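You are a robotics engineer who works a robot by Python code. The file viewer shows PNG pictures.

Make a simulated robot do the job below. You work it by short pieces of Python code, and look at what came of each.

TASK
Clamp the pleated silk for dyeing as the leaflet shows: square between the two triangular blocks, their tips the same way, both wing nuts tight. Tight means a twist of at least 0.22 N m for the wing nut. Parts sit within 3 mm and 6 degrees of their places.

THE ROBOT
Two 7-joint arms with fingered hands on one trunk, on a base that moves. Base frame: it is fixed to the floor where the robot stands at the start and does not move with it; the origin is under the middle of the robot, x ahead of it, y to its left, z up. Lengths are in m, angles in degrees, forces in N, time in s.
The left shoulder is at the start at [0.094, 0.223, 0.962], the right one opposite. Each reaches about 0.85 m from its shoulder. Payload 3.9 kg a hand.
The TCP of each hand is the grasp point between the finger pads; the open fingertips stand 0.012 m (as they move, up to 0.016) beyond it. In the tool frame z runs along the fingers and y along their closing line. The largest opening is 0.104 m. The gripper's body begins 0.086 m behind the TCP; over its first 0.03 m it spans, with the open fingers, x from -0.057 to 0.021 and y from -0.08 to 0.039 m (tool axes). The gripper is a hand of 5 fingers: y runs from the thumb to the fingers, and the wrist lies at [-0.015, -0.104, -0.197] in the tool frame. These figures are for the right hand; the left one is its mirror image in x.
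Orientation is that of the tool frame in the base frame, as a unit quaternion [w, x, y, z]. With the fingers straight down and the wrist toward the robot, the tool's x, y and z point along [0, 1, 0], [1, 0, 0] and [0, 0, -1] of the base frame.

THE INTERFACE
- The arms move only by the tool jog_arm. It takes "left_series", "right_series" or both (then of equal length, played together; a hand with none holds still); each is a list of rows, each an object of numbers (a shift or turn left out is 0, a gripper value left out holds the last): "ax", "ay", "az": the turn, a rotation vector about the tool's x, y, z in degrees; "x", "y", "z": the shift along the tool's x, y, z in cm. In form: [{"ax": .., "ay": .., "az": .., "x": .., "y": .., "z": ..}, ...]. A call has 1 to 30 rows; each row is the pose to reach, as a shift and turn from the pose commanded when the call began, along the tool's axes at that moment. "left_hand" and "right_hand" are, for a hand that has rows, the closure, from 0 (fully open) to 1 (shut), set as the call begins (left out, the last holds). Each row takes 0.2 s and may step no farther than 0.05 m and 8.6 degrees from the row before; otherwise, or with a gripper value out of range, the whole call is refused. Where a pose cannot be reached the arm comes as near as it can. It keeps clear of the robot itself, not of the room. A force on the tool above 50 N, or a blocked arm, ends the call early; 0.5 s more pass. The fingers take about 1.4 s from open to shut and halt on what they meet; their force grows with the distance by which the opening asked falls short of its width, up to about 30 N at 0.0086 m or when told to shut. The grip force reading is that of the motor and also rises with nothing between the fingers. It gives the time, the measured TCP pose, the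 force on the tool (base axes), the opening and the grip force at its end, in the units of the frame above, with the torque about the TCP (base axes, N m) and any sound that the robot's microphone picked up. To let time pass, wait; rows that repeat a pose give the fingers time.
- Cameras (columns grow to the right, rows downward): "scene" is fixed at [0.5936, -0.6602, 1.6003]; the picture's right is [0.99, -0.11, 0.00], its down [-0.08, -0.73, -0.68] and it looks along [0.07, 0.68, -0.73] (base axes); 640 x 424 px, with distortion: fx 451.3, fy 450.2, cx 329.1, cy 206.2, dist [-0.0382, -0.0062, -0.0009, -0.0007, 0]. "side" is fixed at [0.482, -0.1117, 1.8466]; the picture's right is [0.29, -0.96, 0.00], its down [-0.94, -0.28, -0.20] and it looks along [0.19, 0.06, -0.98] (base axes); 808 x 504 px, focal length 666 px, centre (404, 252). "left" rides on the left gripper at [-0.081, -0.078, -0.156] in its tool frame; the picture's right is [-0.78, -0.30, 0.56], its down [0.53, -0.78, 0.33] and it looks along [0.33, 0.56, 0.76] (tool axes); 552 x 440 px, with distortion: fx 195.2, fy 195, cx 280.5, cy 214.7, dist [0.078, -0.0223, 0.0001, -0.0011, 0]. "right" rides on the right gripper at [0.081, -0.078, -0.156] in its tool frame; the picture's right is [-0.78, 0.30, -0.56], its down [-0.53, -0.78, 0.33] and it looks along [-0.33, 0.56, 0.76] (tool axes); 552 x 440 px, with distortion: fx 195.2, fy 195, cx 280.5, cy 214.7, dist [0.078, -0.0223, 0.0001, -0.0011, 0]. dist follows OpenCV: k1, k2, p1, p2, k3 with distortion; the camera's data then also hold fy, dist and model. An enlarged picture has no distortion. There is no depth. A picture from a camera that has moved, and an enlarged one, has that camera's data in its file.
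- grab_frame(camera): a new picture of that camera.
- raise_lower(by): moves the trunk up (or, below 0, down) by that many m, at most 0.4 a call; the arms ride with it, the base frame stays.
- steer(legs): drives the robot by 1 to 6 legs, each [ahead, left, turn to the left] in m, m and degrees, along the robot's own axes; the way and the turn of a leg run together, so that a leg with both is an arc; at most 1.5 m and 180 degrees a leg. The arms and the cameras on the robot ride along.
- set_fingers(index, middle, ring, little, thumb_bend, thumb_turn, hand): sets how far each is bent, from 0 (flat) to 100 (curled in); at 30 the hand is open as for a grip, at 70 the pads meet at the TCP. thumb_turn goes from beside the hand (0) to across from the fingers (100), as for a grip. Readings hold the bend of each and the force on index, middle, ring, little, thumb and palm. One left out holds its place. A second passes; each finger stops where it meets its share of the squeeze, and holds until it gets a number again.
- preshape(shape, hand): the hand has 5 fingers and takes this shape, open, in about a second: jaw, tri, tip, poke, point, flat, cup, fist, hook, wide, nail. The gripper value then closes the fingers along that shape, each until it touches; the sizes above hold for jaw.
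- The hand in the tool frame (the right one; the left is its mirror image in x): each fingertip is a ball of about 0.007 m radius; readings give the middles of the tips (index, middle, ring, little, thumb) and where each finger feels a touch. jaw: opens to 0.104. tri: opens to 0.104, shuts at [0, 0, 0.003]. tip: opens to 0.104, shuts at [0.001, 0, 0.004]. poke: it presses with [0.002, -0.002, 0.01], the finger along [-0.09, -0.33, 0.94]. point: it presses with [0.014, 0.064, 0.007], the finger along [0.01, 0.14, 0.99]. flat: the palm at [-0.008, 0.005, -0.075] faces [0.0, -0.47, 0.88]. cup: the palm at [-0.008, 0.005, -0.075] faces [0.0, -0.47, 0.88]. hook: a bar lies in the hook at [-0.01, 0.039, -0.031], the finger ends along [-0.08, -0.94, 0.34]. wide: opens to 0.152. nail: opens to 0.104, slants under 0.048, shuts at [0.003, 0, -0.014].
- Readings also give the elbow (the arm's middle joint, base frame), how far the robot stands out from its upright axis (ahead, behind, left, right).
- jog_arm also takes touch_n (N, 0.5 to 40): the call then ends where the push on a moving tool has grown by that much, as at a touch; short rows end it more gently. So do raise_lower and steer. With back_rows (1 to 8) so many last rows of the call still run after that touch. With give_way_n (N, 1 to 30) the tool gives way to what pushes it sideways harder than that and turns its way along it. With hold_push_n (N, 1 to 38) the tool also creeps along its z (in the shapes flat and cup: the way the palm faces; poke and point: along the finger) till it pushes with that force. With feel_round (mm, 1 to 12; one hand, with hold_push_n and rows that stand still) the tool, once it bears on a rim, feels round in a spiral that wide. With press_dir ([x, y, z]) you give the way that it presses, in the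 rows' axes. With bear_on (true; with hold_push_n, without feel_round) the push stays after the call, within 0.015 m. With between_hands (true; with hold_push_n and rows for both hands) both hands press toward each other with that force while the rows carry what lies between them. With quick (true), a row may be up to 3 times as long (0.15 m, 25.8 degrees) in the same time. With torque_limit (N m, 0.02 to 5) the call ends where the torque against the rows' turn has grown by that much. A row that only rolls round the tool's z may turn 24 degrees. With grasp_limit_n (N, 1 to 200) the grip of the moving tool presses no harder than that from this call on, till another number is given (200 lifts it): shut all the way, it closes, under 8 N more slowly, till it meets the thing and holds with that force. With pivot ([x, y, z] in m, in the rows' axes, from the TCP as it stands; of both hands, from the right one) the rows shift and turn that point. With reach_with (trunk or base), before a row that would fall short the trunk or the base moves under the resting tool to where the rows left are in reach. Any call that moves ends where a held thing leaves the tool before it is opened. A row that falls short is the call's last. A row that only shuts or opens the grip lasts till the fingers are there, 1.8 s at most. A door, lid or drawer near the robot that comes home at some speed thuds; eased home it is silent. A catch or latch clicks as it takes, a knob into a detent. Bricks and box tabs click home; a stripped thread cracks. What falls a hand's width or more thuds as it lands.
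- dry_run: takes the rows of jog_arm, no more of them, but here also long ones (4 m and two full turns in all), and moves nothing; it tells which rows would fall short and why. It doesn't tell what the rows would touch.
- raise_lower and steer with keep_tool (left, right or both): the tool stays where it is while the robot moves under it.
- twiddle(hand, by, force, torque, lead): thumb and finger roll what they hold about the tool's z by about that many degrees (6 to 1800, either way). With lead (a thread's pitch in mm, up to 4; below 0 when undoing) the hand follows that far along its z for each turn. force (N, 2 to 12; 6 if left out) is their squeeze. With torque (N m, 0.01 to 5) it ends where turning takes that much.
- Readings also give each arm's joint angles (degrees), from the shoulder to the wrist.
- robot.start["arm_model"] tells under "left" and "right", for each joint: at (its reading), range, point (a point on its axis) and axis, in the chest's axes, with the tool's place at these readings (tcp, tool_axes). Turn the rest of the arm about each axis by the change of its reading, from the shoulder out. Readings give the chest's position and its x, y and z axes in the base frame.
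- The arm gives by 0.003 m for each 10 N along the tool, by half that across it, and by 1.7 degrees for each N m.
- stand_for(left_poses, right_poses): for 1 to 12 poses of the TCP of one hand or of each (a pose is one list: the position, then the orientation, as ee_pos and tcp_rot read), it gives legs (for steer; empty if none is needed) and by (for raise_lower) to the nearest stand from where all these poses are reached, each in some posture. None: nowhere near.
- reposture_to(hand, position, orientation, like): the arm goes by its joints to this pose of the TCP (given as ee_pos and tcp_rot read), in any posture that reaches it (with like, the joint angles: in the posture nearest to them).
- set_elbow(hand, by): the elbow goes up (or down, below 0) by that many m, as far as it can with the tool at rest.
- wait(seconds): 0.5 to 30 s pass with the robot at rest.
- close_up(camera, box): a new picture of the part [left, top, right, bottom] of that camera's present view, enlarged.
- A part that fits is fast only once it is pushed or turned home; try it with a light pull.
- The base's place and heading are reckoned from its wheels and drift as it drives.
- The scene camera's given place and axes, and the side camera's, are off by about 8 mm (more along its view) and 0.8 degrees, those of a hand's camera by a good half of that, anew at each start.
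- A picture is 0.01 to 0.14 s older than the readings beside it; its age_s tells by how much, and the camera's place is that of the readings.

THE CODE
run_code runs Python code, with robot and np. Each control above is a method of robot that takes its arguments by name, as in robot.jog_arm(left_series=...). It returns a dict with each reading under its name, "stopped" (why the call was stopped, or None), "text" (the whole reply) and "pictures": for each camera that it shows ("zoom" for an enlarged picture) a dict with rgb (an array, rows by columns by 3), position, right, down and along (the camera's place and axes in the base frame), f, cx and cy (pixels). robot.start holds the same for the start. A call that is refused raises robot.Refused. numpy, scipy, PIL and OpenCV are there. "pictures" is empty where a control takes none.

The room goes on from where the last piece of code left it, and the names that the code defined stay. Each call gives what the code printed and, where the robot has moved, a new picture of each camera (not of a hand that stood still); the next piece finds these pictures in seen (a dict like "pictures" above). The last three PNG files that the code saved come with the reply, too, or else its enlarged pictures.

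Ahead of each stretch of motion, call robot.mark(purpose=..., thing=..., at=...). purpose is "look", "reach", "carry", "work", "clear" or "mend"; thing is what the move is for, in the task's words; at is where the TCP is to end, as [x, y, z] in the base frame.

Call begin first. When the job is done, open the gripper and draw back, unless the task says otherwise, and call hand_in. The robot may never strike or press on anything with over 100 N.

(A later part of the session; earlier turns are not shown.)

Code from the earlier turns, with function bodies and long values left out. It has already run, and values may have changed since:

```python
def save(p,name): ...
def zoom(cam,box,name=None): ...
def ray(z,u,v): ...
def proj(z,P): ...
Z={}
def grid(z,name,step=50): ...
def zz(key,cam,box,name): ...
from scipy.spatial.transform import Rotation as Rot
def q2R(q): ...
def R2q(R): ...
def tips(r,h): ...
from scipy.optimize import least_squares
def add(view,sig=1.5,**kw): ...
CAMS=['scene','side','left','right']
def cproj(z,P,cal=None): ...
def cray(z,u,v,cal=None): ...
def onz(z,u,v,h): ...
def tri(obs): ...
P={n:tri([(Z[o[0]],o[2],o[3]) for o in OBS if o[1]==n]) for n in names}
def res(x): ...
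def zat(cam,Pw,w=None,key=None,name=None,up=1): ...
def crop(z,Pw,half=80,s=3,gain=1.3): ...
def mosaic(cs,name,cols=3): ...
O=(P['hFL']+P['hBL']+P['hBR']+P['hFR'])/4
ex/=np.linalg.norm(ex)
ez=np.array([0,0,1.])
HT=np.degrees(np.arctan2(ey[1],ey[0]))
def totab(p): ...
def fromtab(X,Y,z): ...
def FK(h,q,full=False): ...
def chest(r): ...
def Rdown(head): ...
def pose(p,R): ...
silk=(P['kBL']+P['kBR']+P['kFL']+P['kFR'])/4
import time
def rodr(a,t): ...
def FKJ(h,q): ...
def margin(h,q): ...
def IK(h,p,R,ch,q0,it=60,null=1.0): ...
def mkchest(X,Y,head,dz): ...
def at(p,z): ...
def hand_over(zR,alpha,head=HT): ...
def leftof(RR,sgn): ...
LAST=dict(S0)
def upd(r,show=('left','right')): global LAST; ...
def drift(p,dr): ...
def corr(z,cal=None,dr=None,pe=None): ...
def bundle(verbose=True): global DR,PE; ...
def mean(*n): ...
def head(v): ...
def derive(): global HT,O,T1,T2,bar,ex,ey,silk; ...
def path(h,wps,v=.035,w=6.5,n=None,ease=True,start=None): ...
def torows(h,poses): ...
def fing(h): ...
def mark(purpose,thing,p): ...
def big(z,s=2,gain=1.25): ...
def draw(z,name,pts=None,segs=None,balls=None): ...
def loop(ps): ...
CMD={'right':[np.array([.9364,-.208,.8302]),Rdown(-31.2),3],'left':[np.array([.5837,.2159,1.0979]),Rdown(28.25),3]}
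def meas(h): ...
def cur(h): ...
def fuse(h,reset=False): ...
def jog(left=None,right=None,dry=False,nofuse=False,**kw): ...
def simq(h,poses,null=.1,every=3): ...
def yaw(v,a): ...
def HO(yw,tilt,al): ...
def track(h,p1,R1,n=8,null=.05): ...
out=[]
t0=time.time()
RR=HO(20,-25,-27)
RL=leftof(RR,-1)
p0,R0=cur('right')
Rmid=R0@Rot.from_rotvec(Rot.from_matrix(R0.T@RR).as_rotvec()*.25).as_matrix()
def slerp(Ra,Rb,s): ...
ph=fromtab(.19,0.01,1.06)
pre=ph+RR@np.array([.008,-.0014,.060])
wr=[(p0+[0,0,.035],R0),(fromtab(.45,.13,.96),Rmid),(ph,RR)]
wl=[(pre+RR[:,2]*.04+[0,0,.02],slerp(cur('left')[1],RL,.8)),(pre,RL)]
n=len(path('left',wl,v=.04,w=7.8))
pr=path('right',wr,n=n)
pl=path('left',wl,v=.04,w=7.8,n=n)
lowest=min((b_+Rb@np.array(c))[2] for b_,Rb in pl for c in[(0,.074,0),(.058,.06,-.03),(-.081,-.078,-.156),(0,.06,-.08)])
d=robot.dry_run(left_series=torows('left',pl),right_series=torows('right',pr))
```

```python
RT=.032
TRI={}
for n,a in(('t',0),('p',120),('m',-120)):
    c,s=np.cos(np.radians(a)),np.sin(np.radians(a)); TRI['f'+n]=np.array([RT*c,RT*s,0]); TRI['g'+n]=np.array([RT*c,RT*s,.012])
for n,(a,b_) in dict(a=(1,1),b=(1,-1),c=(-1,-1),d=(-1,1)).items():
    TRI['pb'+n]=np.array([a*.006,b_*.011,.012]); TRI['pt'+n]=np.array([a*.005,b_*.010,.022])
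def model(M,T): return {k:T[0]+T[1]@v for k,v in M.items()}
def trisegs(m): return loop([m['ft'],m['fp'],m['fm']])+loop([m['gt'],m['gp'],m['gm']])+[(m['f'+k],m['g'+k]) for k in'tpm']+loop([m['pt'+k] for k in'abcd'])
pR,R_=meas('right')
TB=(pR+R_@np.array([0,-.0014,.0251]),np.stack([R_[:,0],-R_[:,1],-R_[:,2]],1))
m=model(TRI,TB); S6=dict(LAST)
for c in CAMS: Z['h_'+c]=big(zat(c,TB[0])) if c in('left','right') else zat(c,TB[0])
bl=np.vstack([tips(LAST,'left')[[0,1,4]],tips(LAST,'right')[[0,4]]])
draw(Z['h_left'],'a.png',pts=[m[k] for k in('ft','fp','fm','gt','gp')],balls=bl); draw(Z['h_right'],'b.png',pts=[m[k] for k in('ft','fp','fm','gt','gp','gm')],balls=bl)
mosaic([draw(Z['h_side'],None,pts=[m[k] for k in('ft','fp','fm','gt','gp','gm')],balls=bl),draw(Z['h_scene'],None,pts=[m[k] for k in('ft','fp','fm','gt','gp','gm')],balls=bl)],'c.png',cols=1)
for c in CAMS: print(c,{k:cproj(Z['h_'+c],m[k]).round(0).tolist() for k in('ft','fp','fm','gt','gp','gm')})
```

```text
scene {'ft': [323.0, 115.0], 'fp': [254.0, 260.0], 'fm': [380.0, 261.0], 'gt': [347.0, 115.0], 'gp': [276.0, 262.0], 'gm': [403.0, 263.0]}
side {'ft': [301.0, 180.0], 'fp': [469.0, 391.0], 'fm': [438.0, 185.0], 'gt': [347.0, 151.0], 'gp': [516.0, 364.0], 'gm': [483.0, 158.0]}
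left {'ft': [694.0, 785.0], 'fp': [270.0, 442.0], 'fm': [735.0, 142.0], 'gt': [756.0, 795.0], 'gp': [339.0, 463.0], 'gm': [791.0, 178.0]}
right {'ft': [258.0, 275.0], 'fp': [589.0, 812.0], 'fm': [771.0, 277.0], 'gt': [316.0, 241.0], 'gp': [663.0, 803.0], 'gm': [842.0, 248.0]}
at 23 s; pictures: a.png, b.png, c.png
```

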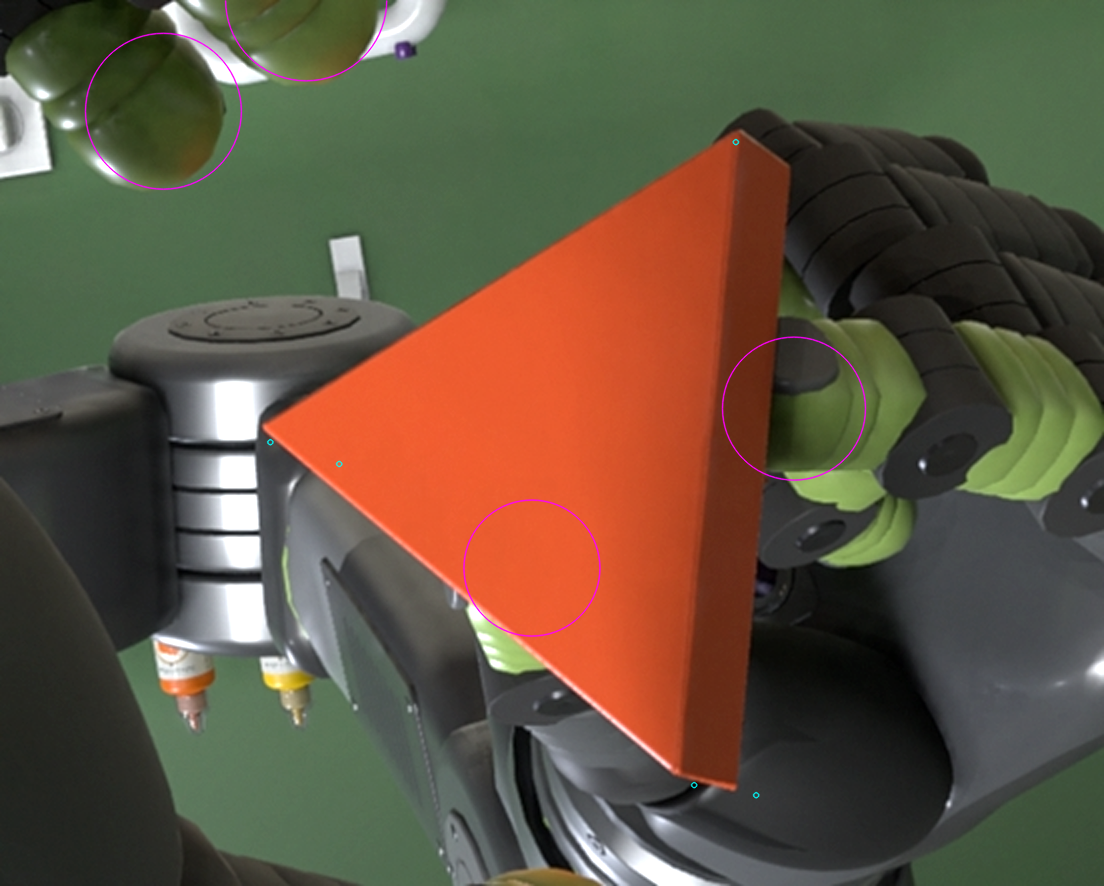

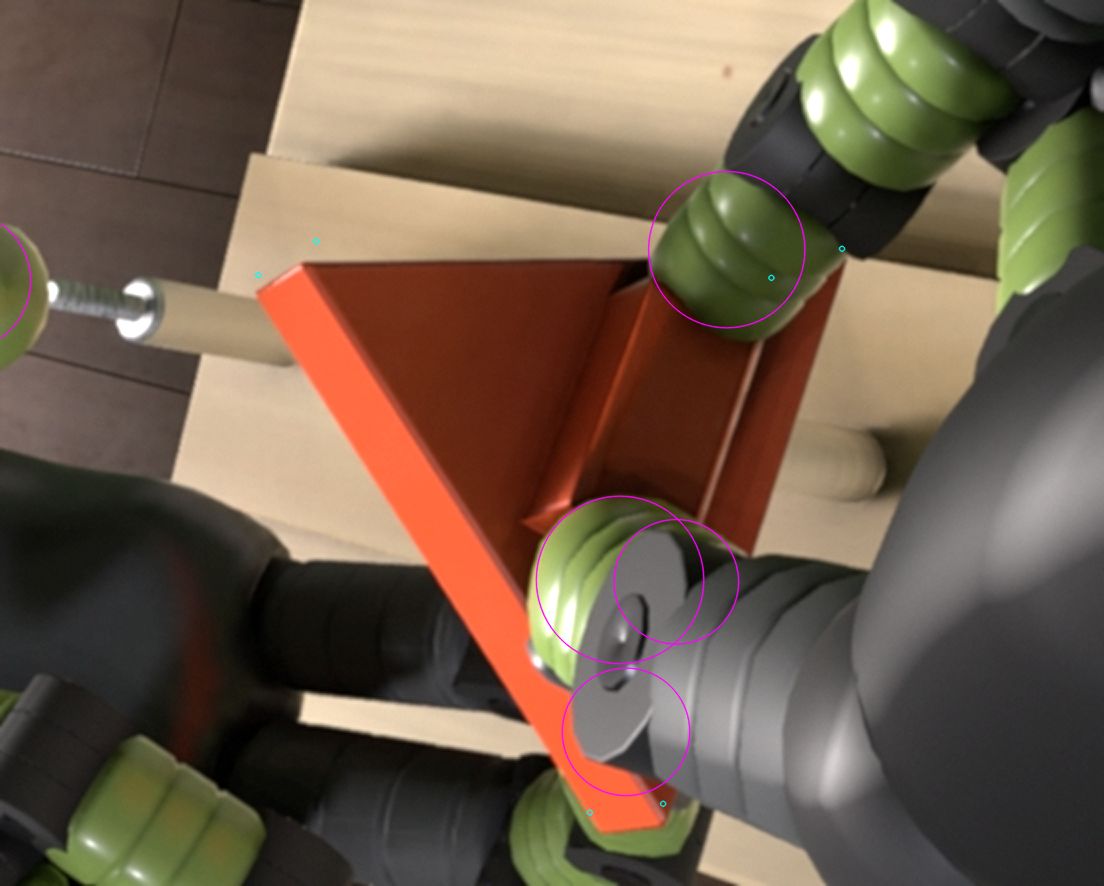

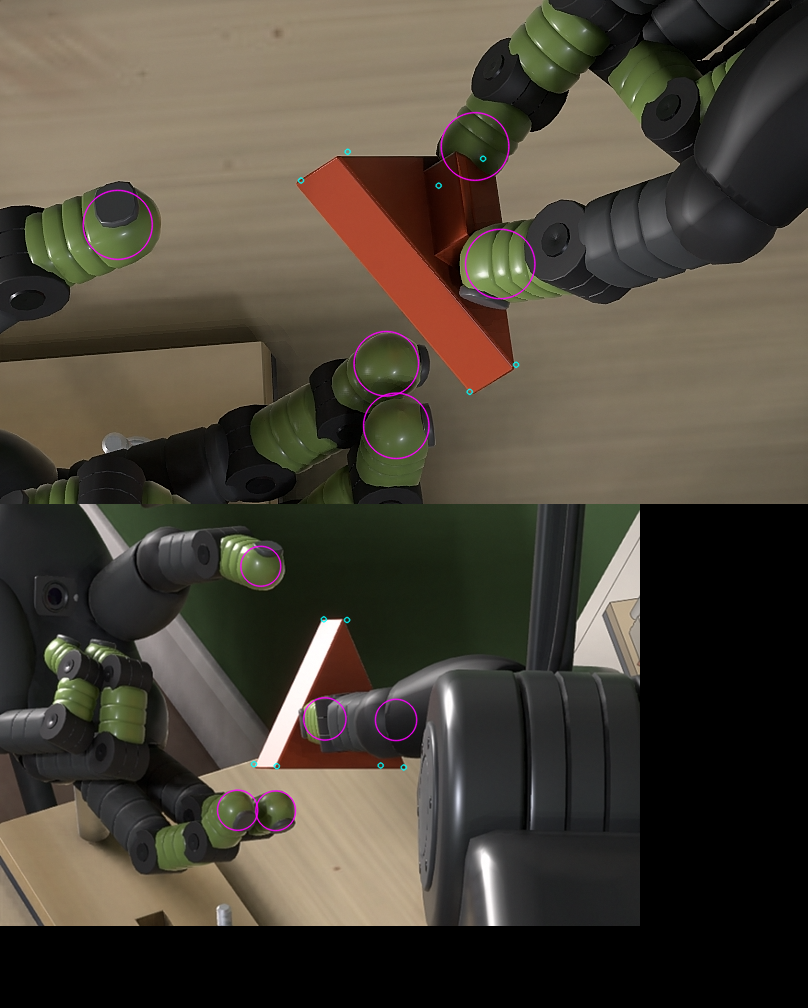

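```python
def mktri(R=.032,t=.012,ph_=.010):
    M={}
    for n,a in(('t',0),('p',120),('m',-120)):
        c,s=np.cos(np.radians(a)),np.sin(np.radians(a)); M['f'+n]=np.array([R*c,R*s,0]); M['g'+n]=np.array([R*c,R*s,t])
    for n,(a,b_) in dict(a=(1,1),b=(1,-1),c=(-1,-1),d=(-1,1)).items():
        M['pb'+n]=np.array([a*.006,b_*.011,t]); M['pt'+n]=np.array([a*.005,b_*.010,t+ph_])
    return M
ob={'h_left':dict(ft=(679,773),fp=(263,428),fm=(738,129),gt=(736,790),gm=(790,167)),'h_right':dict(ft=(256,292),gt=(305,264),gm=(845,260),fp=(602,832),gp=(665,824)),
'h_side':dict(ft=(299,180),gt=(340,156),fp=(474,393),gp=(516,367)),'h_scene':dict(ft=(323,115),gt=(344,115),fp=(254,264),gp=(276,264),gm=(403,264))}
tl=tips(LAST,'left')
fb=[('h_side',4,(119,224)),('h_side',0,(389,365)),('h_side',1,(398,427)),('h_scene',4,(259,64)),('h_scene',1,(236,306)),('h_scene',0,(274,307))]
def f(x):
    T=(TB[0]+x[:3],TB[1]@Rot.from_rotvec(x[3:6]).as_matrix()); m=model(mktri(.032+x[6],.012+x[7]),T); r=[]
    off={'h_left':x[8:11],'h_right':x[11:14],'h_side':x[14:17],'h_scene':x[17:20]}
    for v,o in ob.items():
        for k,uv in o.items(): r+=list((cproj(Z[v],m[k]-off[v])-uv)/(3 if v in('h_left','h_right') else 1.5))
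    for v,i,uv in fb: r+=list((cproj(Z[v],tl[i]+x[20:23]-off[v])-uv)/2.5)
    r+=list(x[11:20]/.001)+list(x[20:23]/.0007)+list((x[8:11]-x[20:23])/.0008)
    return np.array(r)
s=least_squares(f,np.zeros(23),x_scale=.001); x=s.x; print((x*1000).round(2),np.sqrt(np.mean(s.fun**2)))
TBw=(TB[0]+x[:3],TB[1]@Rot.from_rotvec(x[3:6]).as_matrix())
pL,RL_=meas('left'); pL=pL+x[20:23]
print('block in left frame',RL_.T@(TBw[0]-pL)); print(RL_.T@TBw[1]); print('left true - cmd',pL-cur('left')[0])
```

```text
[  0.17  -0.37  -0.65 -12.05  30.03   8.5    0.42  -1.1    0.43   0.11   0.49   1.04   0.63   0.2   -0.24   0.11  -0.21  -0.19  -0.    -0.    -0.3   -0.36
   0.01] 0.46249614391454225
block in left frame [-0.0019  0.008   0.0357]
[[ 0.0072  0.9999  0.0115]
 [-0.9995  0.0075 -0.0297]
 [-0.0298 -0.0113  0.9995]]
left true - cmd [-0.0009  0.0004 -0.0008]
at 23 s; pictures: none, as the robot has not moved
```

```python
TRI=mktri(.0323,.011,.010)
A_=np.array([[0,1,0],[-1,0,0],[0,0,1.]])  # block axes in the left tool frame
RLg=TBw[1]@A_.T; pLg=TBw[0]-RLg@np.array([0.0001,.0076,-.0005])
CMD['left'][0]=CMD['left'][0]+.6*(pL-cur('left')[0])
mark('reach','lower triangular block',pLg)
r=jog(left=path('left',[(pLg,RLg)],v=.016))
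r=jog(left=[cur('left')],left_hand=1.0,grasp_limit_n=8); fing('left'); fing('right'); print(r.get('left_touch'),r.get('right_touch'),r['left_mean force'],r['right_mean force'])
Z['g_left']=big(zat('left',TBw[0])); Z['g_side']=zat('side',TBw[0]); Z['g_scene']=zat('scene',TBw[0]); m=model(TRI,TBw)
bl=tips(LAST,'left')[[0,1,4]]
draw(Z['g_left'],'a.png',pts=[m[k] for k in('ft','fp','fm','gt','gm')],balls=bl)
mosaic([draw(Z[k],None,pts=[m[k] for k in('ft','fp','fm','gt','gp','gm')],balls=bl) for k in('g_side','g_scene')],'c.png',cols=1)
```

```text
t 24.9 stopped: None
  left p [0.6296, 0.0661, 1.0563] head -96.7 z [ 0.591 -0.667  0.454] F [0.3, -0.1, -0.5] T [0.0, -0.03, 0.0] gap 0.0672 grip 0.0 q [61.8, 41.3, -61.1, 107.8, 131.6, -39.4, 142.8]
    left meas-cmd mm [-1.1 -0.1  1.5] deg [ 0.1   0.12 -0.25]
   ["left joints allow a turn about the tool's z of: [30.0, -70.0]"]
t 26.4 stopped: None
  left p [0.6298, 0.0663, 1.0562] head -96.7 z [ 0.591 -0.667  0.454] F [-0.3, -1.3, 1.1] T [0.02, 0.01, -0.01] gap 0.0448 grip 7.9 q [61.8, 41.3, -61.1, 107.7, 131.6, -39.4, 142.7]
    left meas-cmd mm [-0.6  0.1  1.1] deg [ 0.08  0.09 -0.19]
   ["left joints allow a turn about the tool's z of: [30.0, -70.0]"]
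left tips [[-0.0085, 0.0288, 0.0035], [0.0091, 0.0296, 0.0039], [0.0252, -0.0068, -0.0562], [0.0365, -0.0081, -0.0646], [-0.0001, -0.0315, 0.0028]] bend [53.0, 53.0, 96.0, 97.0, 52.0, 100.0] forces [2.4, 2.7, 0.0, 0.1, 4.6, 0.0]
right tips [[0.0001, 0.0141, 0.0042], [-0.0096, -0.0023, -0.0591], [-0.0248, -0.0054, -0.0646], [-0.0367, -0.0062, -0.0711], [0.0013, -0.0177, 0.003]] bend [64.0, 100.0, 100.0, 100.0, 62.0, 100.0] forces [9.6, 0.1, 0.1, 0.0, 8.3, 0.1]
[[-0.0091, 0.0239, 0.0039], [0.0095, 0.0228, 0.0041], None, None, [-0.003, -0.0261, 0.0024]] [[0.0015, 0.0089, 0.0049], None, None, None, [0.0013, -0.0133, 0.0044]] [-0.37, -0.09, -0.06] [0.11, 0.32, -0.18]
at 26 s; pictures: scene, left, side, a.png, c.png
```

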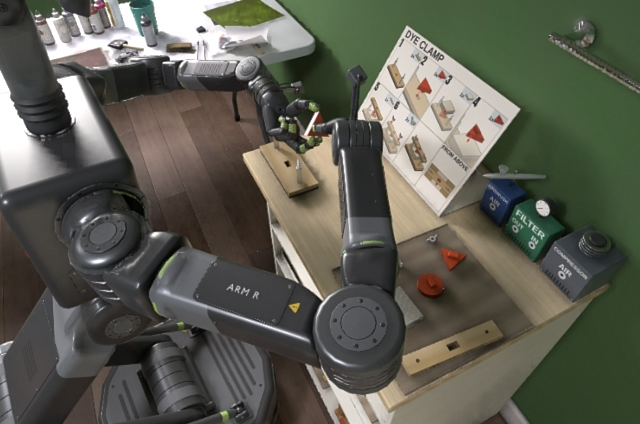

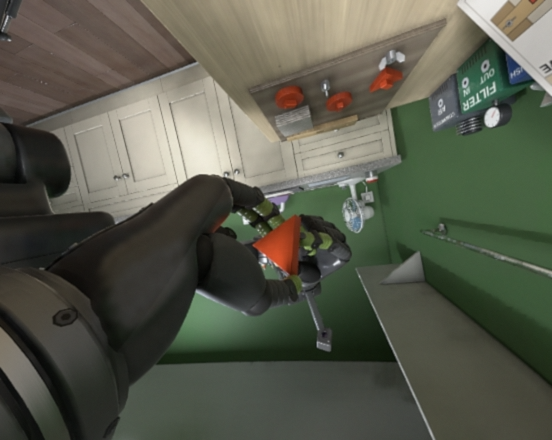

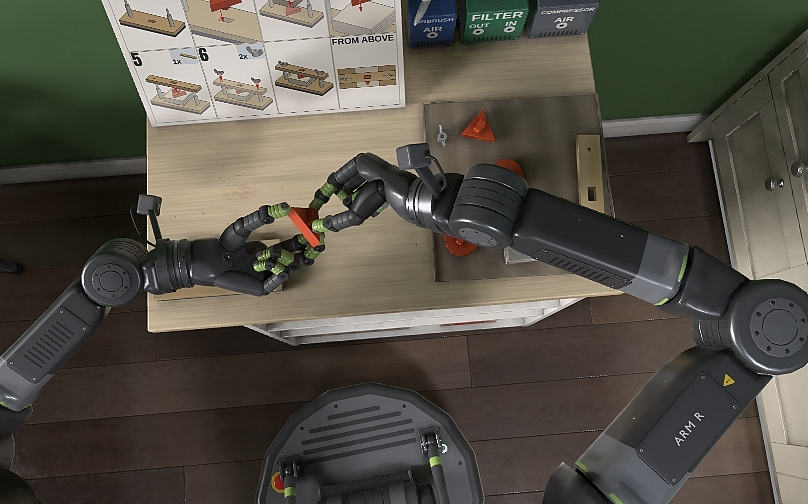

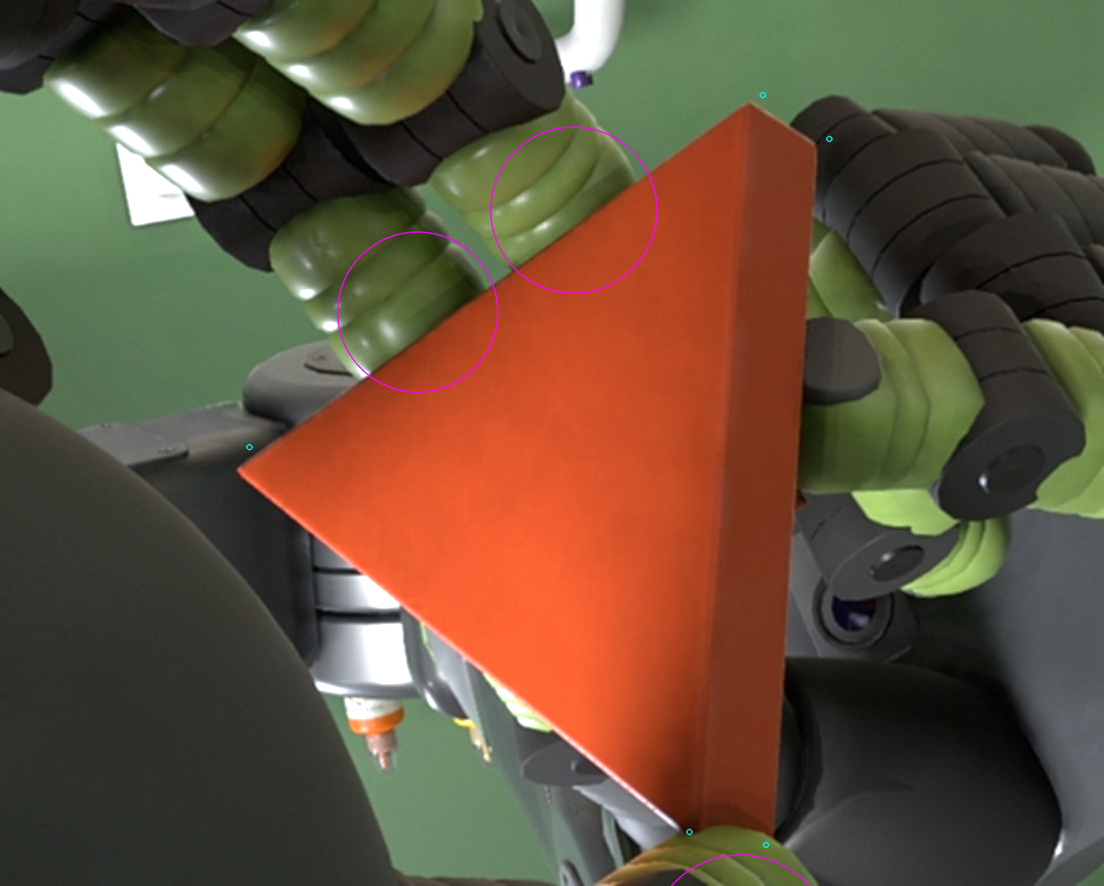

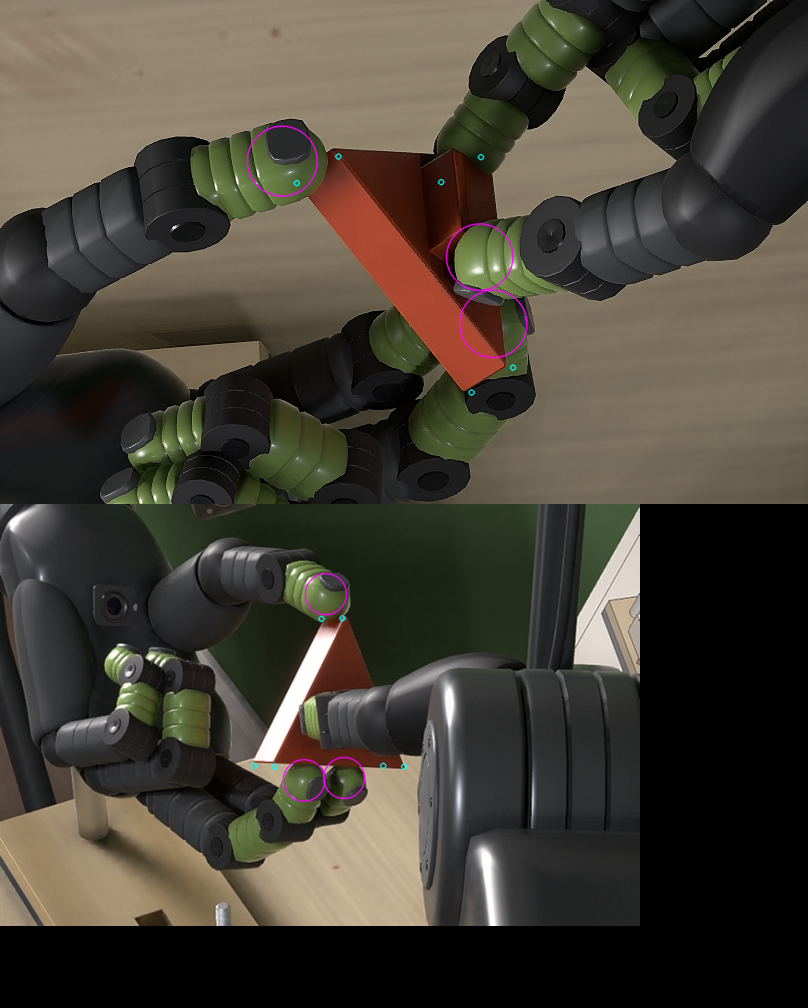

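```python
def segres(z,a,b_,uv):
    A=cproj(z,a); B=cproj(z,b_); d=(B-A)/np.linalg.norm(B-A); return (np.array(uv)-A)@np.array([-d[1],d[0]])
def fit(M,T0,ob,lines=None,sig=None,free=None,prior=(.01,.2)):
    """pose of model M; ob {view:{pt:uv}}, lines {view:[(a,b,uv)]}, free {view: sigma of view offset}"""
    free=free or {}; fv=list(free); sig=sig or {}
    def f(x):
        T=(T0[0]+x[:3],T0[1]@Rot.from_rotvec(x[3:6]).as_matrix()); m=model(M,T); r=[]
        off=lambda v: x[6+3*fv.index(v):9+3*fv.index(v)] if v in fv else 0
        for v,o in ob.items():
            for k,uv in o.items(): r+=list((cproj(Z[v],m[k]-off(v))-uv)/sig.get(v,2))
        for v,l in (lines or {}).items():
            for a,b_,uv in l: r.append(segres(Z[v],m[a]-off(v),m[b_]-off(v),uv)/sig.get(v,2))
        for i,v in enumerate(fv): r+=list(x[6+3*i:9+3*i]/free[v])
        r+=list(x[:3]/prior[0])+list(x[3:6]/prior[1])
        return np.array(r)
    s=least_squares(f,np.zeros(6+3*len(fv)),x_scale=.001); x=s.x; sd=np.sqrt(np.diag(np.linalg.inv(s.jac.T@s.jac)))
    print('fit d mm',(x[:3]*1000).round(2),'deg',np.degrees(x[3:6]).round(2),'sd',(sd[:3]*1000).round(2),np.degrees(sd[3:6]).round(2),'offs',(x[6:]*1000).round(1),'rms %.2f max %.1f'%(np.sqrt(np.mean(s.fun**2)),np.abs(s.fun).max()))
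    return (T0[0]+x[:3],T0[1]@Rot.from_rotvec(x[3:6]).as_matrix())
def inhand(h,T): p,R=meas(h); return (R.T@(T[0]-p),R.T@T[1])
T=fit(TRI,TBw,{'g_left':dict(fp=(238,470),fm=(750,104),gm=(815,146)),'g_side':dict(gt=(333,149),fp=(466,390),gp=(505,365)),'g_scene':dict(fp=(254,258),gp=(276,259),gm=(404,263))},
 lines={'g_left':[('fp','ft',(680,829)),('fm','ft',(697,800)),('gm','gt',(775,825))]},sig={'g_left':3},free={'g_side':.001,'g_scene':.001})
H=inhand('left',T); mm=model(TRI,H); print(H); print({k:mm[k] for k in('ft','gt','fp','fm')})
for i in range(3):
    r=robot.grab_frame(camera='left'); print(r.get('left_touch'),r.get('left_finger forces'))
```

```text
fit d mm [-0.66  0.49  0.89] deg [-0.17 -0.12 -1.74] sd [0.14 0.61 0.18] [0.5  0.6  0.34] offs [-0.7 -0.2 -0.2 -1.2  0.4  0.5] rms 0.44 max 1.2
(array([-0.0005,  0.0078, -0.0009]), array([[-0.0261,  0.9997,  0.0008],
       [-0.9997, -0.0261,  0.0039],
       [ 0.0039, -0.0007,  1.    ]]))
{'ft': array([-0.0014, -0.0245, -0.0008]), 'gt': array([-0.0014, -0.0245,  0.0102]), 'fp': array([ 0.0278,  0.0232, -0.001 ]), 'fm': array([-0.0281,  0.0246, -0.001 ])}
None None
None None
None None
at 26 s; pictures: none, as the robot has not moved
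```

```python
def Rblock(tiphead,pegdown):
    a=np.radians(tiphead); u=np.array([np.cos(a),np.sin(a),0]); w=np.array([0,0,-1. if pegdown else 1.]); return np.stack([u,np.cross(w,u),w],1)
def handfor(Tgoal,H):
    R=Tgoal[1]@H[1].T; return Tgoal[0]-R@H[0],R
goal=(O+[0,0,.011+.010+.009],Rblock(HT+180,True)); pg_,Rg_=handfor(goal,H)
pl0,Rl0=cur('left'); pr0,Rr0=cur('right')
wl=[(fromtab(.09,-.005,1.03),slerp(Rl0,Rg_,.5)),(at(pg_,.94),slerp(Rl0,Rg_,.96)),(pg_,Rg_)]
pl=path('left',wl,v=.03,w=8); n=len(pl); print(n)
hS=head(P['kBL']-P['kFL']+P['kBR']-P['kFR']); print('silk heading',hS,head(P['kBR']-P['kBL'])+90,head(P['kBR']-P['kFR']))
wr=[(pr0-Rr0[:,2]*.045,Rr0),(at(silk,.93),Rdown(hS))]
prr=path('right',wr,n=n)
hold=3
pl=[(pl0,Rl0)]*(hold+2)+pl; prr=[(pr0,Rr0)]*hold+prr+[prr[-1]]*2; print(len(pl))
simq('left',pl,.05,every=5); simq('right',prr,.05,every=8)
for (a,Ra) in pl[5::2]:
    print(totab(a).round(3),'Lcam',totab(a+Ra@[-.081,-.078,-.156]).round(2),'Lwrist',totab(a+Ra@[.015,-.104,-.197]).round(2),'knuckle',totab(a+Ra@[.05,.06,-.04]).round(2))
if len(pl)<=30: jog(left=pl,right=prr,dry=True)
```

```text
25
silk heading 24.395581113954105 23.74117942884716 24.03210515517457
30
   left 0 [ 62.  41. -61. 107. 132. -40. 142.] 0.0 elbow [-0.27 -0.24  1.  ]
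   left 5 [ 63.  41. -61. 106. 131. -43. 141.] 0.0 elbow [-0.27 -0.24  1.  ]
   left 10 [ 75.  39. -62.  95. 123. -70. 121.] 0.0 elbow [-0.27 -0.21  1.05]
   left 15 [ 86.  37. -67.  93. 109. -85. 101.] 0.0 elbow [-0.26 -0.19  1.1 ]
   left 20 [ 93.  40. -73. 104.  90. -87.  83.] 0.0 elbow [-0.27 -0.2   1.13]
   left 25 [ 90.  47. -84. 122.  59. -80.  72.] 0.0 elbow [-0.3  -0.23  1.11]
   left 29 [ 81.  46. -91. 122.  41. -74.  75.] 0.0 elbow [-0.29 -0.23  1.07]
   right 0 [100.  59. -88. 117. 100. -41.  90.] 0.0 elbow [ 0.64 -0.17  1.15]
   right 8 [ 99.  69. -82. 110. 115. -52.  69.] 0.0 elbow [ 0.68 -0.22  1.14]
   right 16 [101.  78. -83. 110. 102. -66.  51.] 0.0 elbow [ 0.7  -0.27  1.14]
   right 24 [ 97.  85. -88. 123.  72. -65.  48.] 0.0 elbow [ 0.71 -0.3   1.13]
   right 29 [ 94.  87. -90. 126.  62. -64.  50.] 0.0 elbow [ 0.72 -0.31  1.13]
[0.162 0.003 1.055] Lcam [-0.02  0.06  1.02] Lwrist [-0.06 -0.03  1.06] knuckle [ 0.16 -0.07  1.01]
[0.15  0.002 1.054] Lcam [-0.03  0.08  1.06] Lwrist [-0.07 -0.01  1.09] knuckle [ 0.13 -0.06  1.  ]
[ 0.137 -0.     1.05 ] Lcam [-0.02  0.1   1.09] Lwrist [-0.08  0.01  1.11] knuckle [ 0.1  -0.05  0.99]
[ 0.122 -0.002  1.045] Lcam [-0.01  0.1   1.13] Lwrist [-0.08  0.02  1.14] knuckle [ 0.07 -0.03  0.98]
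[ 0.107 -0.004  1.038] Lcam [-0.    0.1   1.16] Lwrist [-0.07  0.02  1.17] knuckle [ 0.05 -0.02  0.98]
[ 0.091 -0.005  1.03 ] Lcam [0.02 0.09 1.18] Lwrist [-0.06  0.02  1.19] knuckle [ 0.02 -0.    0.98]
[ 0.073 -0.006  1.022] Lcam [0.04 0.07 1.2 ] Lwrist [-0.05  0.    1.21] knuckle [-0.    0.02  0.98]
[ 0.052 -0.007  1.011] Lcam [0.05 0.04 1.2 ] Lwrist [-0.04 -0.01  1.21] knuckle [-0.02  0.03  0.99]
[ 0.031 -0.007  0.996] Lcam [0.06 0.   1.19] Lwrist [-0.04 -0.04  1.21] knuckle [-0.04  0.04  0.99]
[ 0.011 -0.008  0.975] Lcam [ 0.07 -0.04  1.16] Lwrist [-0.03 -0.07  1.19] knuckle [-0.05  0.05  0.99]
[-0.001 -0.008  0.933] Lcam [ 0.07 -0.07  1.1 ] Lwrist [-0.02 -0.1   1.14] knuckle [-0.05  0.05  0.97]
[-0.001 -0.008  0.876] Lcam [ 0.08 -0.09  1.03] Lwrist [-0.02 -0.11  1.07] knuckle [-0.05  0.05  0.91]
[-0.001 -0.008  0.849] Lcam [ 0.08 -0.09  1.01] Lwrist [-0.02 -0.11  1.05] knuckle [-0.05  0.05  0.89]
every row is in reach
left fingertips at the last pose, as now bent (base frame): [[0.588, 0.217, 0.846], [0.582, 0.234, 0.846], [0.543, 0.237, 0.908], [0.538, 0.247, 0.915], [0.528, 0.205, 0.848]]
right fingertips at the last pose, as now bent (base frame): [[0.773, -0.227, 0.925], [0.762, -0.242, 0.988], [0.766, -0.257, 0.994], [0.77, -0.269, 1.0], [0.743, -0.239, 0.926]]
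at 26 s; pictures: scene, side
```

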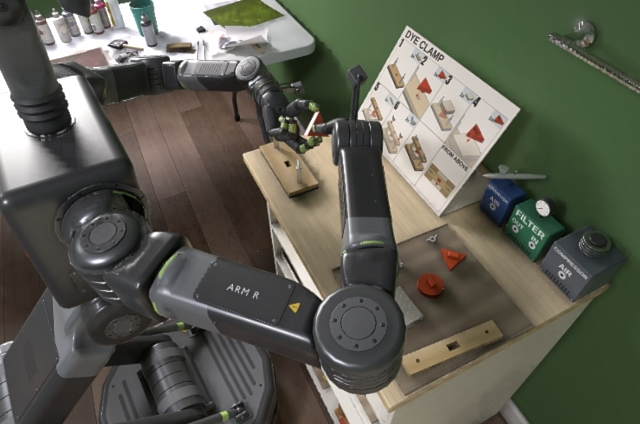

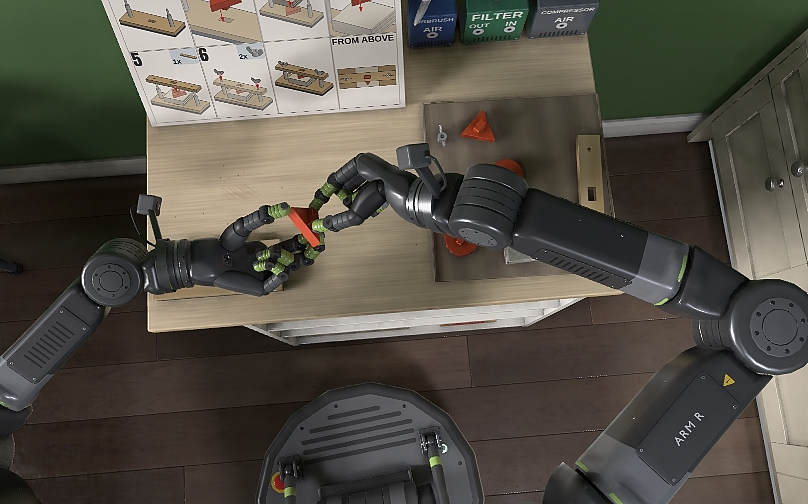

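```python
mark('clear','lower triangular block',pr0-Rr0[:,2]*.045)
r=jog(right=[cur('right')],right_hand=0.6); fing('left'); print(r.get('left_touch'),r['left_finger_gap'],r['left_grasp_force'])
if r['left_finger_gap']>.04 and min(np.array(r['left_finger forces'])[[0,1,4]])>1:
    pr0,Rr0=cur('right')
    pl=path('left',wl,v=.03,w=8); n=len(pl)
    prr=path('right',[(pr0-Rr0[:,2]*.045,Rr0),(at(silk,.93),Rdown(24.0))],n=n+2)
    pl=[cur('left')]*2+pl
    mark('carry','lower triangular block',pg_)
    r=jog(left=pl,right=prr); fing('left'); print(r.get('left_touch'))
```

```text
t 27.4 stopped: stopped in row 1 (left hand): the held thing left the tool; the commanded pose is now the measured one
  right p [0.6462, 0.0461, 1.059] head 29.2 z [-0.599  0.68  -0.423] F [0.3, 0.0, -0.1] T [0.02, 0.02, 0.01] gap 0.0401 grip 0.0 q [99.9, 58.9, -87.9, 117.4, 99.2, -40.7, 90.9]
   ["right joints allow a turn about the tool's z of: [130.0, -220.0]", 'heard: thud', 'stopped in row 1 (left hand): the held thing left the tool; the commanded pose is now the measured one']
left tips [[-0.0074, 0.018, 0.0043], [0.0085, 0.0169, 0.0042], [0.0248, -0.0089, -0.0564], [0.0358, -0.0085, -0.062], [0.0003, -0.0188, 0.0031]] bend [61.0, 63.0, 95.0, 97.0, 61.0, 100.0] forces [0.0, 0.0, 0.1, 0.0, 0.0, 0.0]
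None 0.0231 0.1
at 28 s; pictures: scene, right, left, side
```

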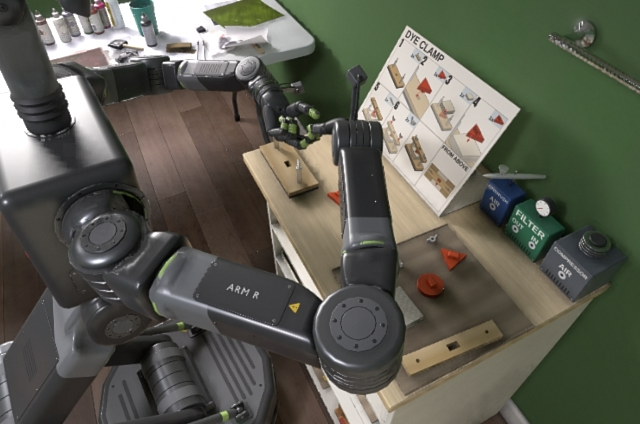

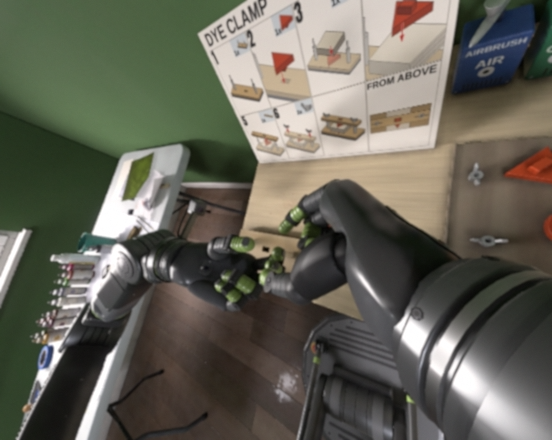

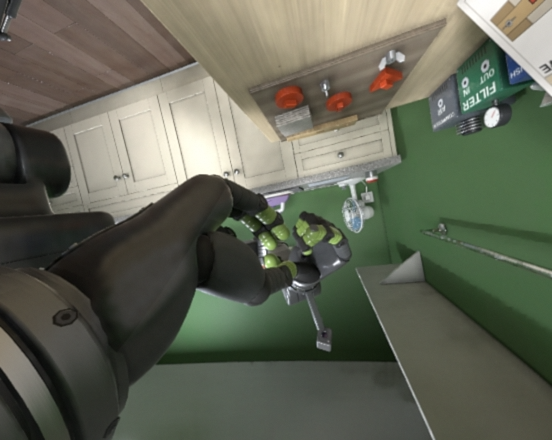

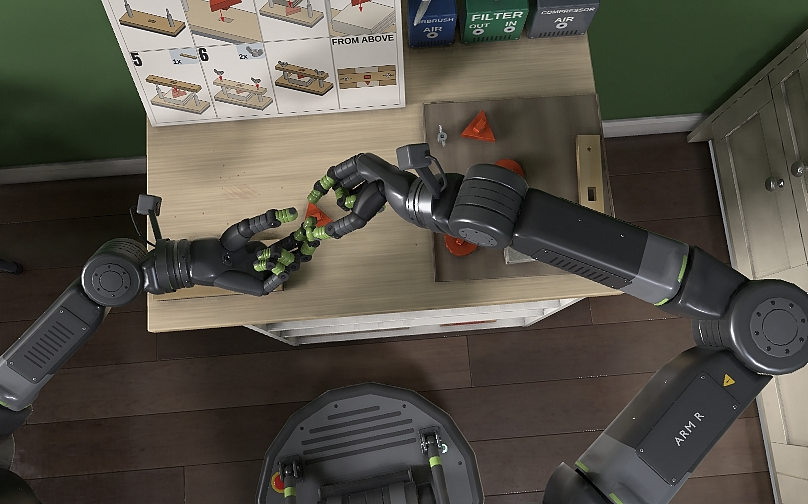

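```python
pf=onz({**robot.grab_frame(camera='scene')['pictures']['scene'],'cam':'scene'},336,197,.81); print(totab(pf))
Z['f_scene']=zat('scene',pf,name='a.png'); Z['f_side']=zat('side',pf,name='b.png')
Z['f_right']=zat('right',pf,w=140,name='c.png')
print(LAST['left_fingertips'],LAST['right_fingertips'])
```

```text
[0.1544 0.0611 0.81  ]
[[-0.0074, 0.018, 0.0043], [0.0085, 0.0169, 0.0042], [0.0248, -0.0089, -0.0564], [0.0358, -0.0085, -0.062], [0.0003, -0.0188, 0.0031]] [[0.0001, 0.0279, 0.0036], [-0.0092, -0.0046, -0.0498], [-0.0244, -0.0064, -0.0577], [-0.0367, -0.0074, -0.0653], [-0.0002, -0.0291, 0.0028]]
at 28 s; pictures: a.png, b.png, c.png
```

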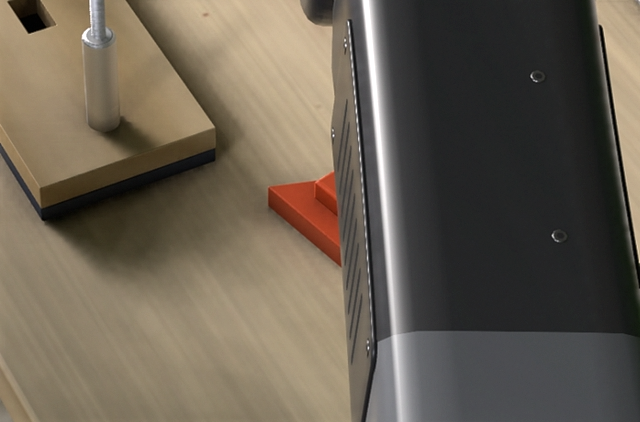

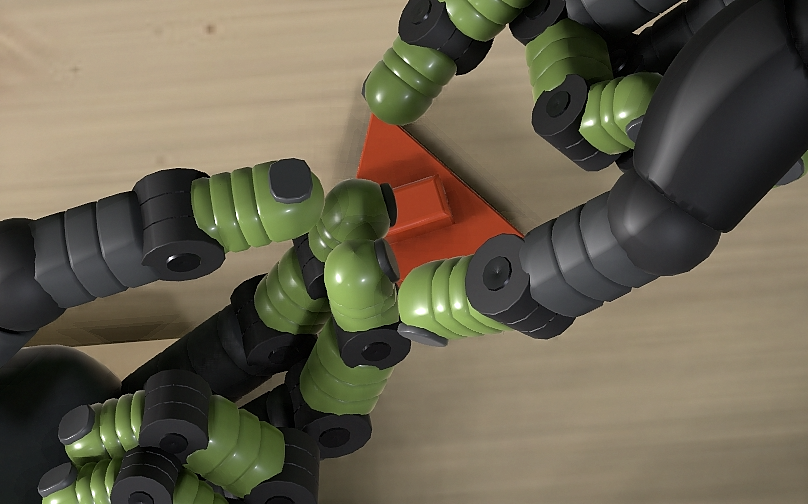

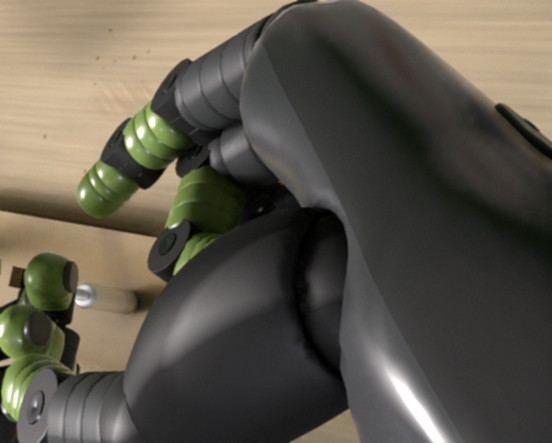

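```python
fuse('left',True)
T0=(at(pf,.8012)+ex*.015,Rblock(36,False))
TF=fit(TRI,T0,{'f_side':dict(gt=(375,113),pta=(392,189),ptd=(437,176)),'f_scene':dict(gp=(268,187),fp=(268,206))},lines={'f_side':[('gt','gm',(520,236)),('gt','gp',(357,178))],'f_scene':[('gp','gt',(316,181)),('fp','fm',(341,266))]},prior=(.03,.3))
print(totab(TF[0]),head(TF[1][:,0]),TF[1][:,2])
m=model(TRI,TF); mosaic([draw(Z[k],None,segs=trisegs(m)) for k in('f_side','f_scene')],'a.png',cols=1)
def leftV(RR):
    y=RR@np.array([-.866,-.5,0]); y/=np.linalg.norm(y); z=-RR[:,2]; return np.stack([np.cross(y,z),y,z],1)
def track2(h,start,q,p1,R1,n=6,null=.05):
    p0,R0=start; ch=chest(LAST); rv=Rot.from_matrix(R0.T@R1).as_rotvec(); qs=[q]
    for s in np.linspace(0,1,n+1)[1:]:
        q,e,el=IK(h,p0+(p1-p0)*s,R0@Rot.from_rotvec(rv*s).as_matrix(),ch,q,it=7,null=null); qs.append(q)
    return np.array(qs),e
pick=(at(TF[0],.825),Rdown(head(TF[1][:,0])))
qs,e=track2('right',cur('right'),np.array(LAST['right_joint angles']),*pick); qp=qs[-1]; print(qp.round(0),e)
out=[]
for X,Y,zh in((.19,.0,1.02),(.24,.0,1.0),(.27,.02,1.0)):
  for yw in(0,15,30):
    for tilt in(-35,-25,-10):
      for al in(-45,-25,-5,15):
        RR_=HO(yw,tilt,al); ph_=fromtab(X,Y,zh)
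        qr,e1=track2('right',pick,qp,ph_,RR_)
        if e1>.003 or qr[:,5].max()>-22: continue
        ql,e2=track2('left',cur('left'),np.array(LAST['left_joint angles']),ph_,leftV(RR_),4)
        if e2>.003 or ql[:,5].max()>-20: continue
        out.append((min(margin('right',qr[-1]).min(),margin('left',ql[-1]).min()).round(0),X,Y,zh,yw,tilt,al,qr[-1].round(0),ql[-1].round(0)))
out.sort(key=lambda a:-a[0])
for o in out[:16]: print(o)
```

```text
fit d mm [ 2.9  17.08 -4.77] deg [36.8   9.75 11.07] sd [0.38 0.55 1.01] [1.2  1.3  0.82] offs [] rms 5.80 max 16.6
[0.1546 0.0701 0.7964] 49.403371357439184 [ 0.5141 -0.3391  0.7879]
[  94.   28. -110.  102.   49.  -53.   72.] 1.1448236672149917e-13
(np.float64(33.0), 0.27, 0.02, 1.0, 30, -35, -5, array([ 92.,  67., -91., 107., 131., -39.,  20.]), array([ 51.,  23., -65.,  99., 127., -24., 135.]))
(np.float64(31.0), 0.19, 0.0, 1.02, 30, -35, -5, array([ 95.,  58., -91., 113., 114., -33.,  43.]), array([ 49.,  36., -59., 108., 133., -29., 135.]))
(np.float64(31.0), 0.24, 0.0, 1.0, 30, -35, -5, array([ 93.,  66., -92., 113., 124., -35.,  28.]), array([ 49.,  29., -63., 105., 128., -24., 135.]))
(np.float64(25.0), 0.27, 0.02, 1.0, 15, -35, -5, array([ 97.,  72., -97., 119., 104., -27.,  53.]), array([ 54.,  18., -60.,  86., 137., -48., 127.]))
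(np.float64(22.0), 0.19, 0.0, 1.02, 30, -25, -25, array([ 94.,  58., -89., 112., 113., -39.,  65.]), array([ 56.,  36., -62., 103., 142., -40., 150.]))
(np.float64(22.0), 0.24, 0.0, 1.0, 30, -25, -25, array([ 92.,  65., -91., 112., 121., -40.,  52.]), array([ 55.,  29., -66., 101., 138., -35., 150.]))
(np.float64(22.0), 0.27, 0.02, 1.0, 30, -35, -25, array([ 98.,  65., -93., 110., 115., -46.,  53.]), array([ 49.,  19., -59.,  90., 142., -41., 135.]))
(np.float64(22.0), 0.27, 0.02, 1.0, 30, -25, -25, array([ 92.,  66., -91., 106., 127., -44.,  44.]), array([ 57.,  23., -67.,  94., 137., -35., 150.]))
(np.float64(21.0), 0.24, 0.0, 1.0, 30, -35, -25, array([ 98.,  64., -93., 115., 108., -44.,  62.]), array([ 47.,  25., -58.,  96., 143., -40., 135.]))
(np.float64(20.0), 0.19, 0.0, 1.02, 15, -35, -5, array([ 96.,  61., -92., 124.,  76., -30.,  87.]), array([ 52.,  31., -56.,  95., 141., -52., 128.]))
(np.float64(20.0), 0.19, 0.0, 1.02, 30, -25, -5, array([ 86.,  60., -85., 111., 127., -30.,  32.]), array([ 61.,  40., -69., 111., 126., -26., 152.]))
(np.float64(20.0), 0.24, 0.0, 1.0, 15, -35, -5, array([ 96.,  70., -96., 124.,  89., -26.,  70.]), array([ 52.,  24., -60.,  92., 138., -48., 127.]))
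(np.float64(20.0), 0.27, 0.02, 1.0, 15, -25, -25, array([ 94.,  72., -93., 118., 104., -33.,  74.]), array([ 61.,  17., -65.,  79., 144., -58., 144.]))
(np.float64(19.0), 0.24, 0.0, 1.0, 15, -25, -25, array([ 94.,  69., -93., 123.,  93., -32.,  88.]), array([ 59.,  24., -64.,  86., 145., -58., 145.]))
(np.float64(18.0), 0.19, 0.0, 1.02, 30, -35, -25, array([ 99.,  56., -91., 114., 102., -44.,  74.]), array([ 47.,  32., -55., 100., 146., -44., 137.]))
(np.float64(16.0), 0.19, 0.0, 1.02, 15, -25, -25, array([ 94.,  61., -89., 123.,  83., -36., 103.]), array([ 60.,  30., -62.,  89., 148., -62., 146.]))
at 28 s; pictures: a.png
```

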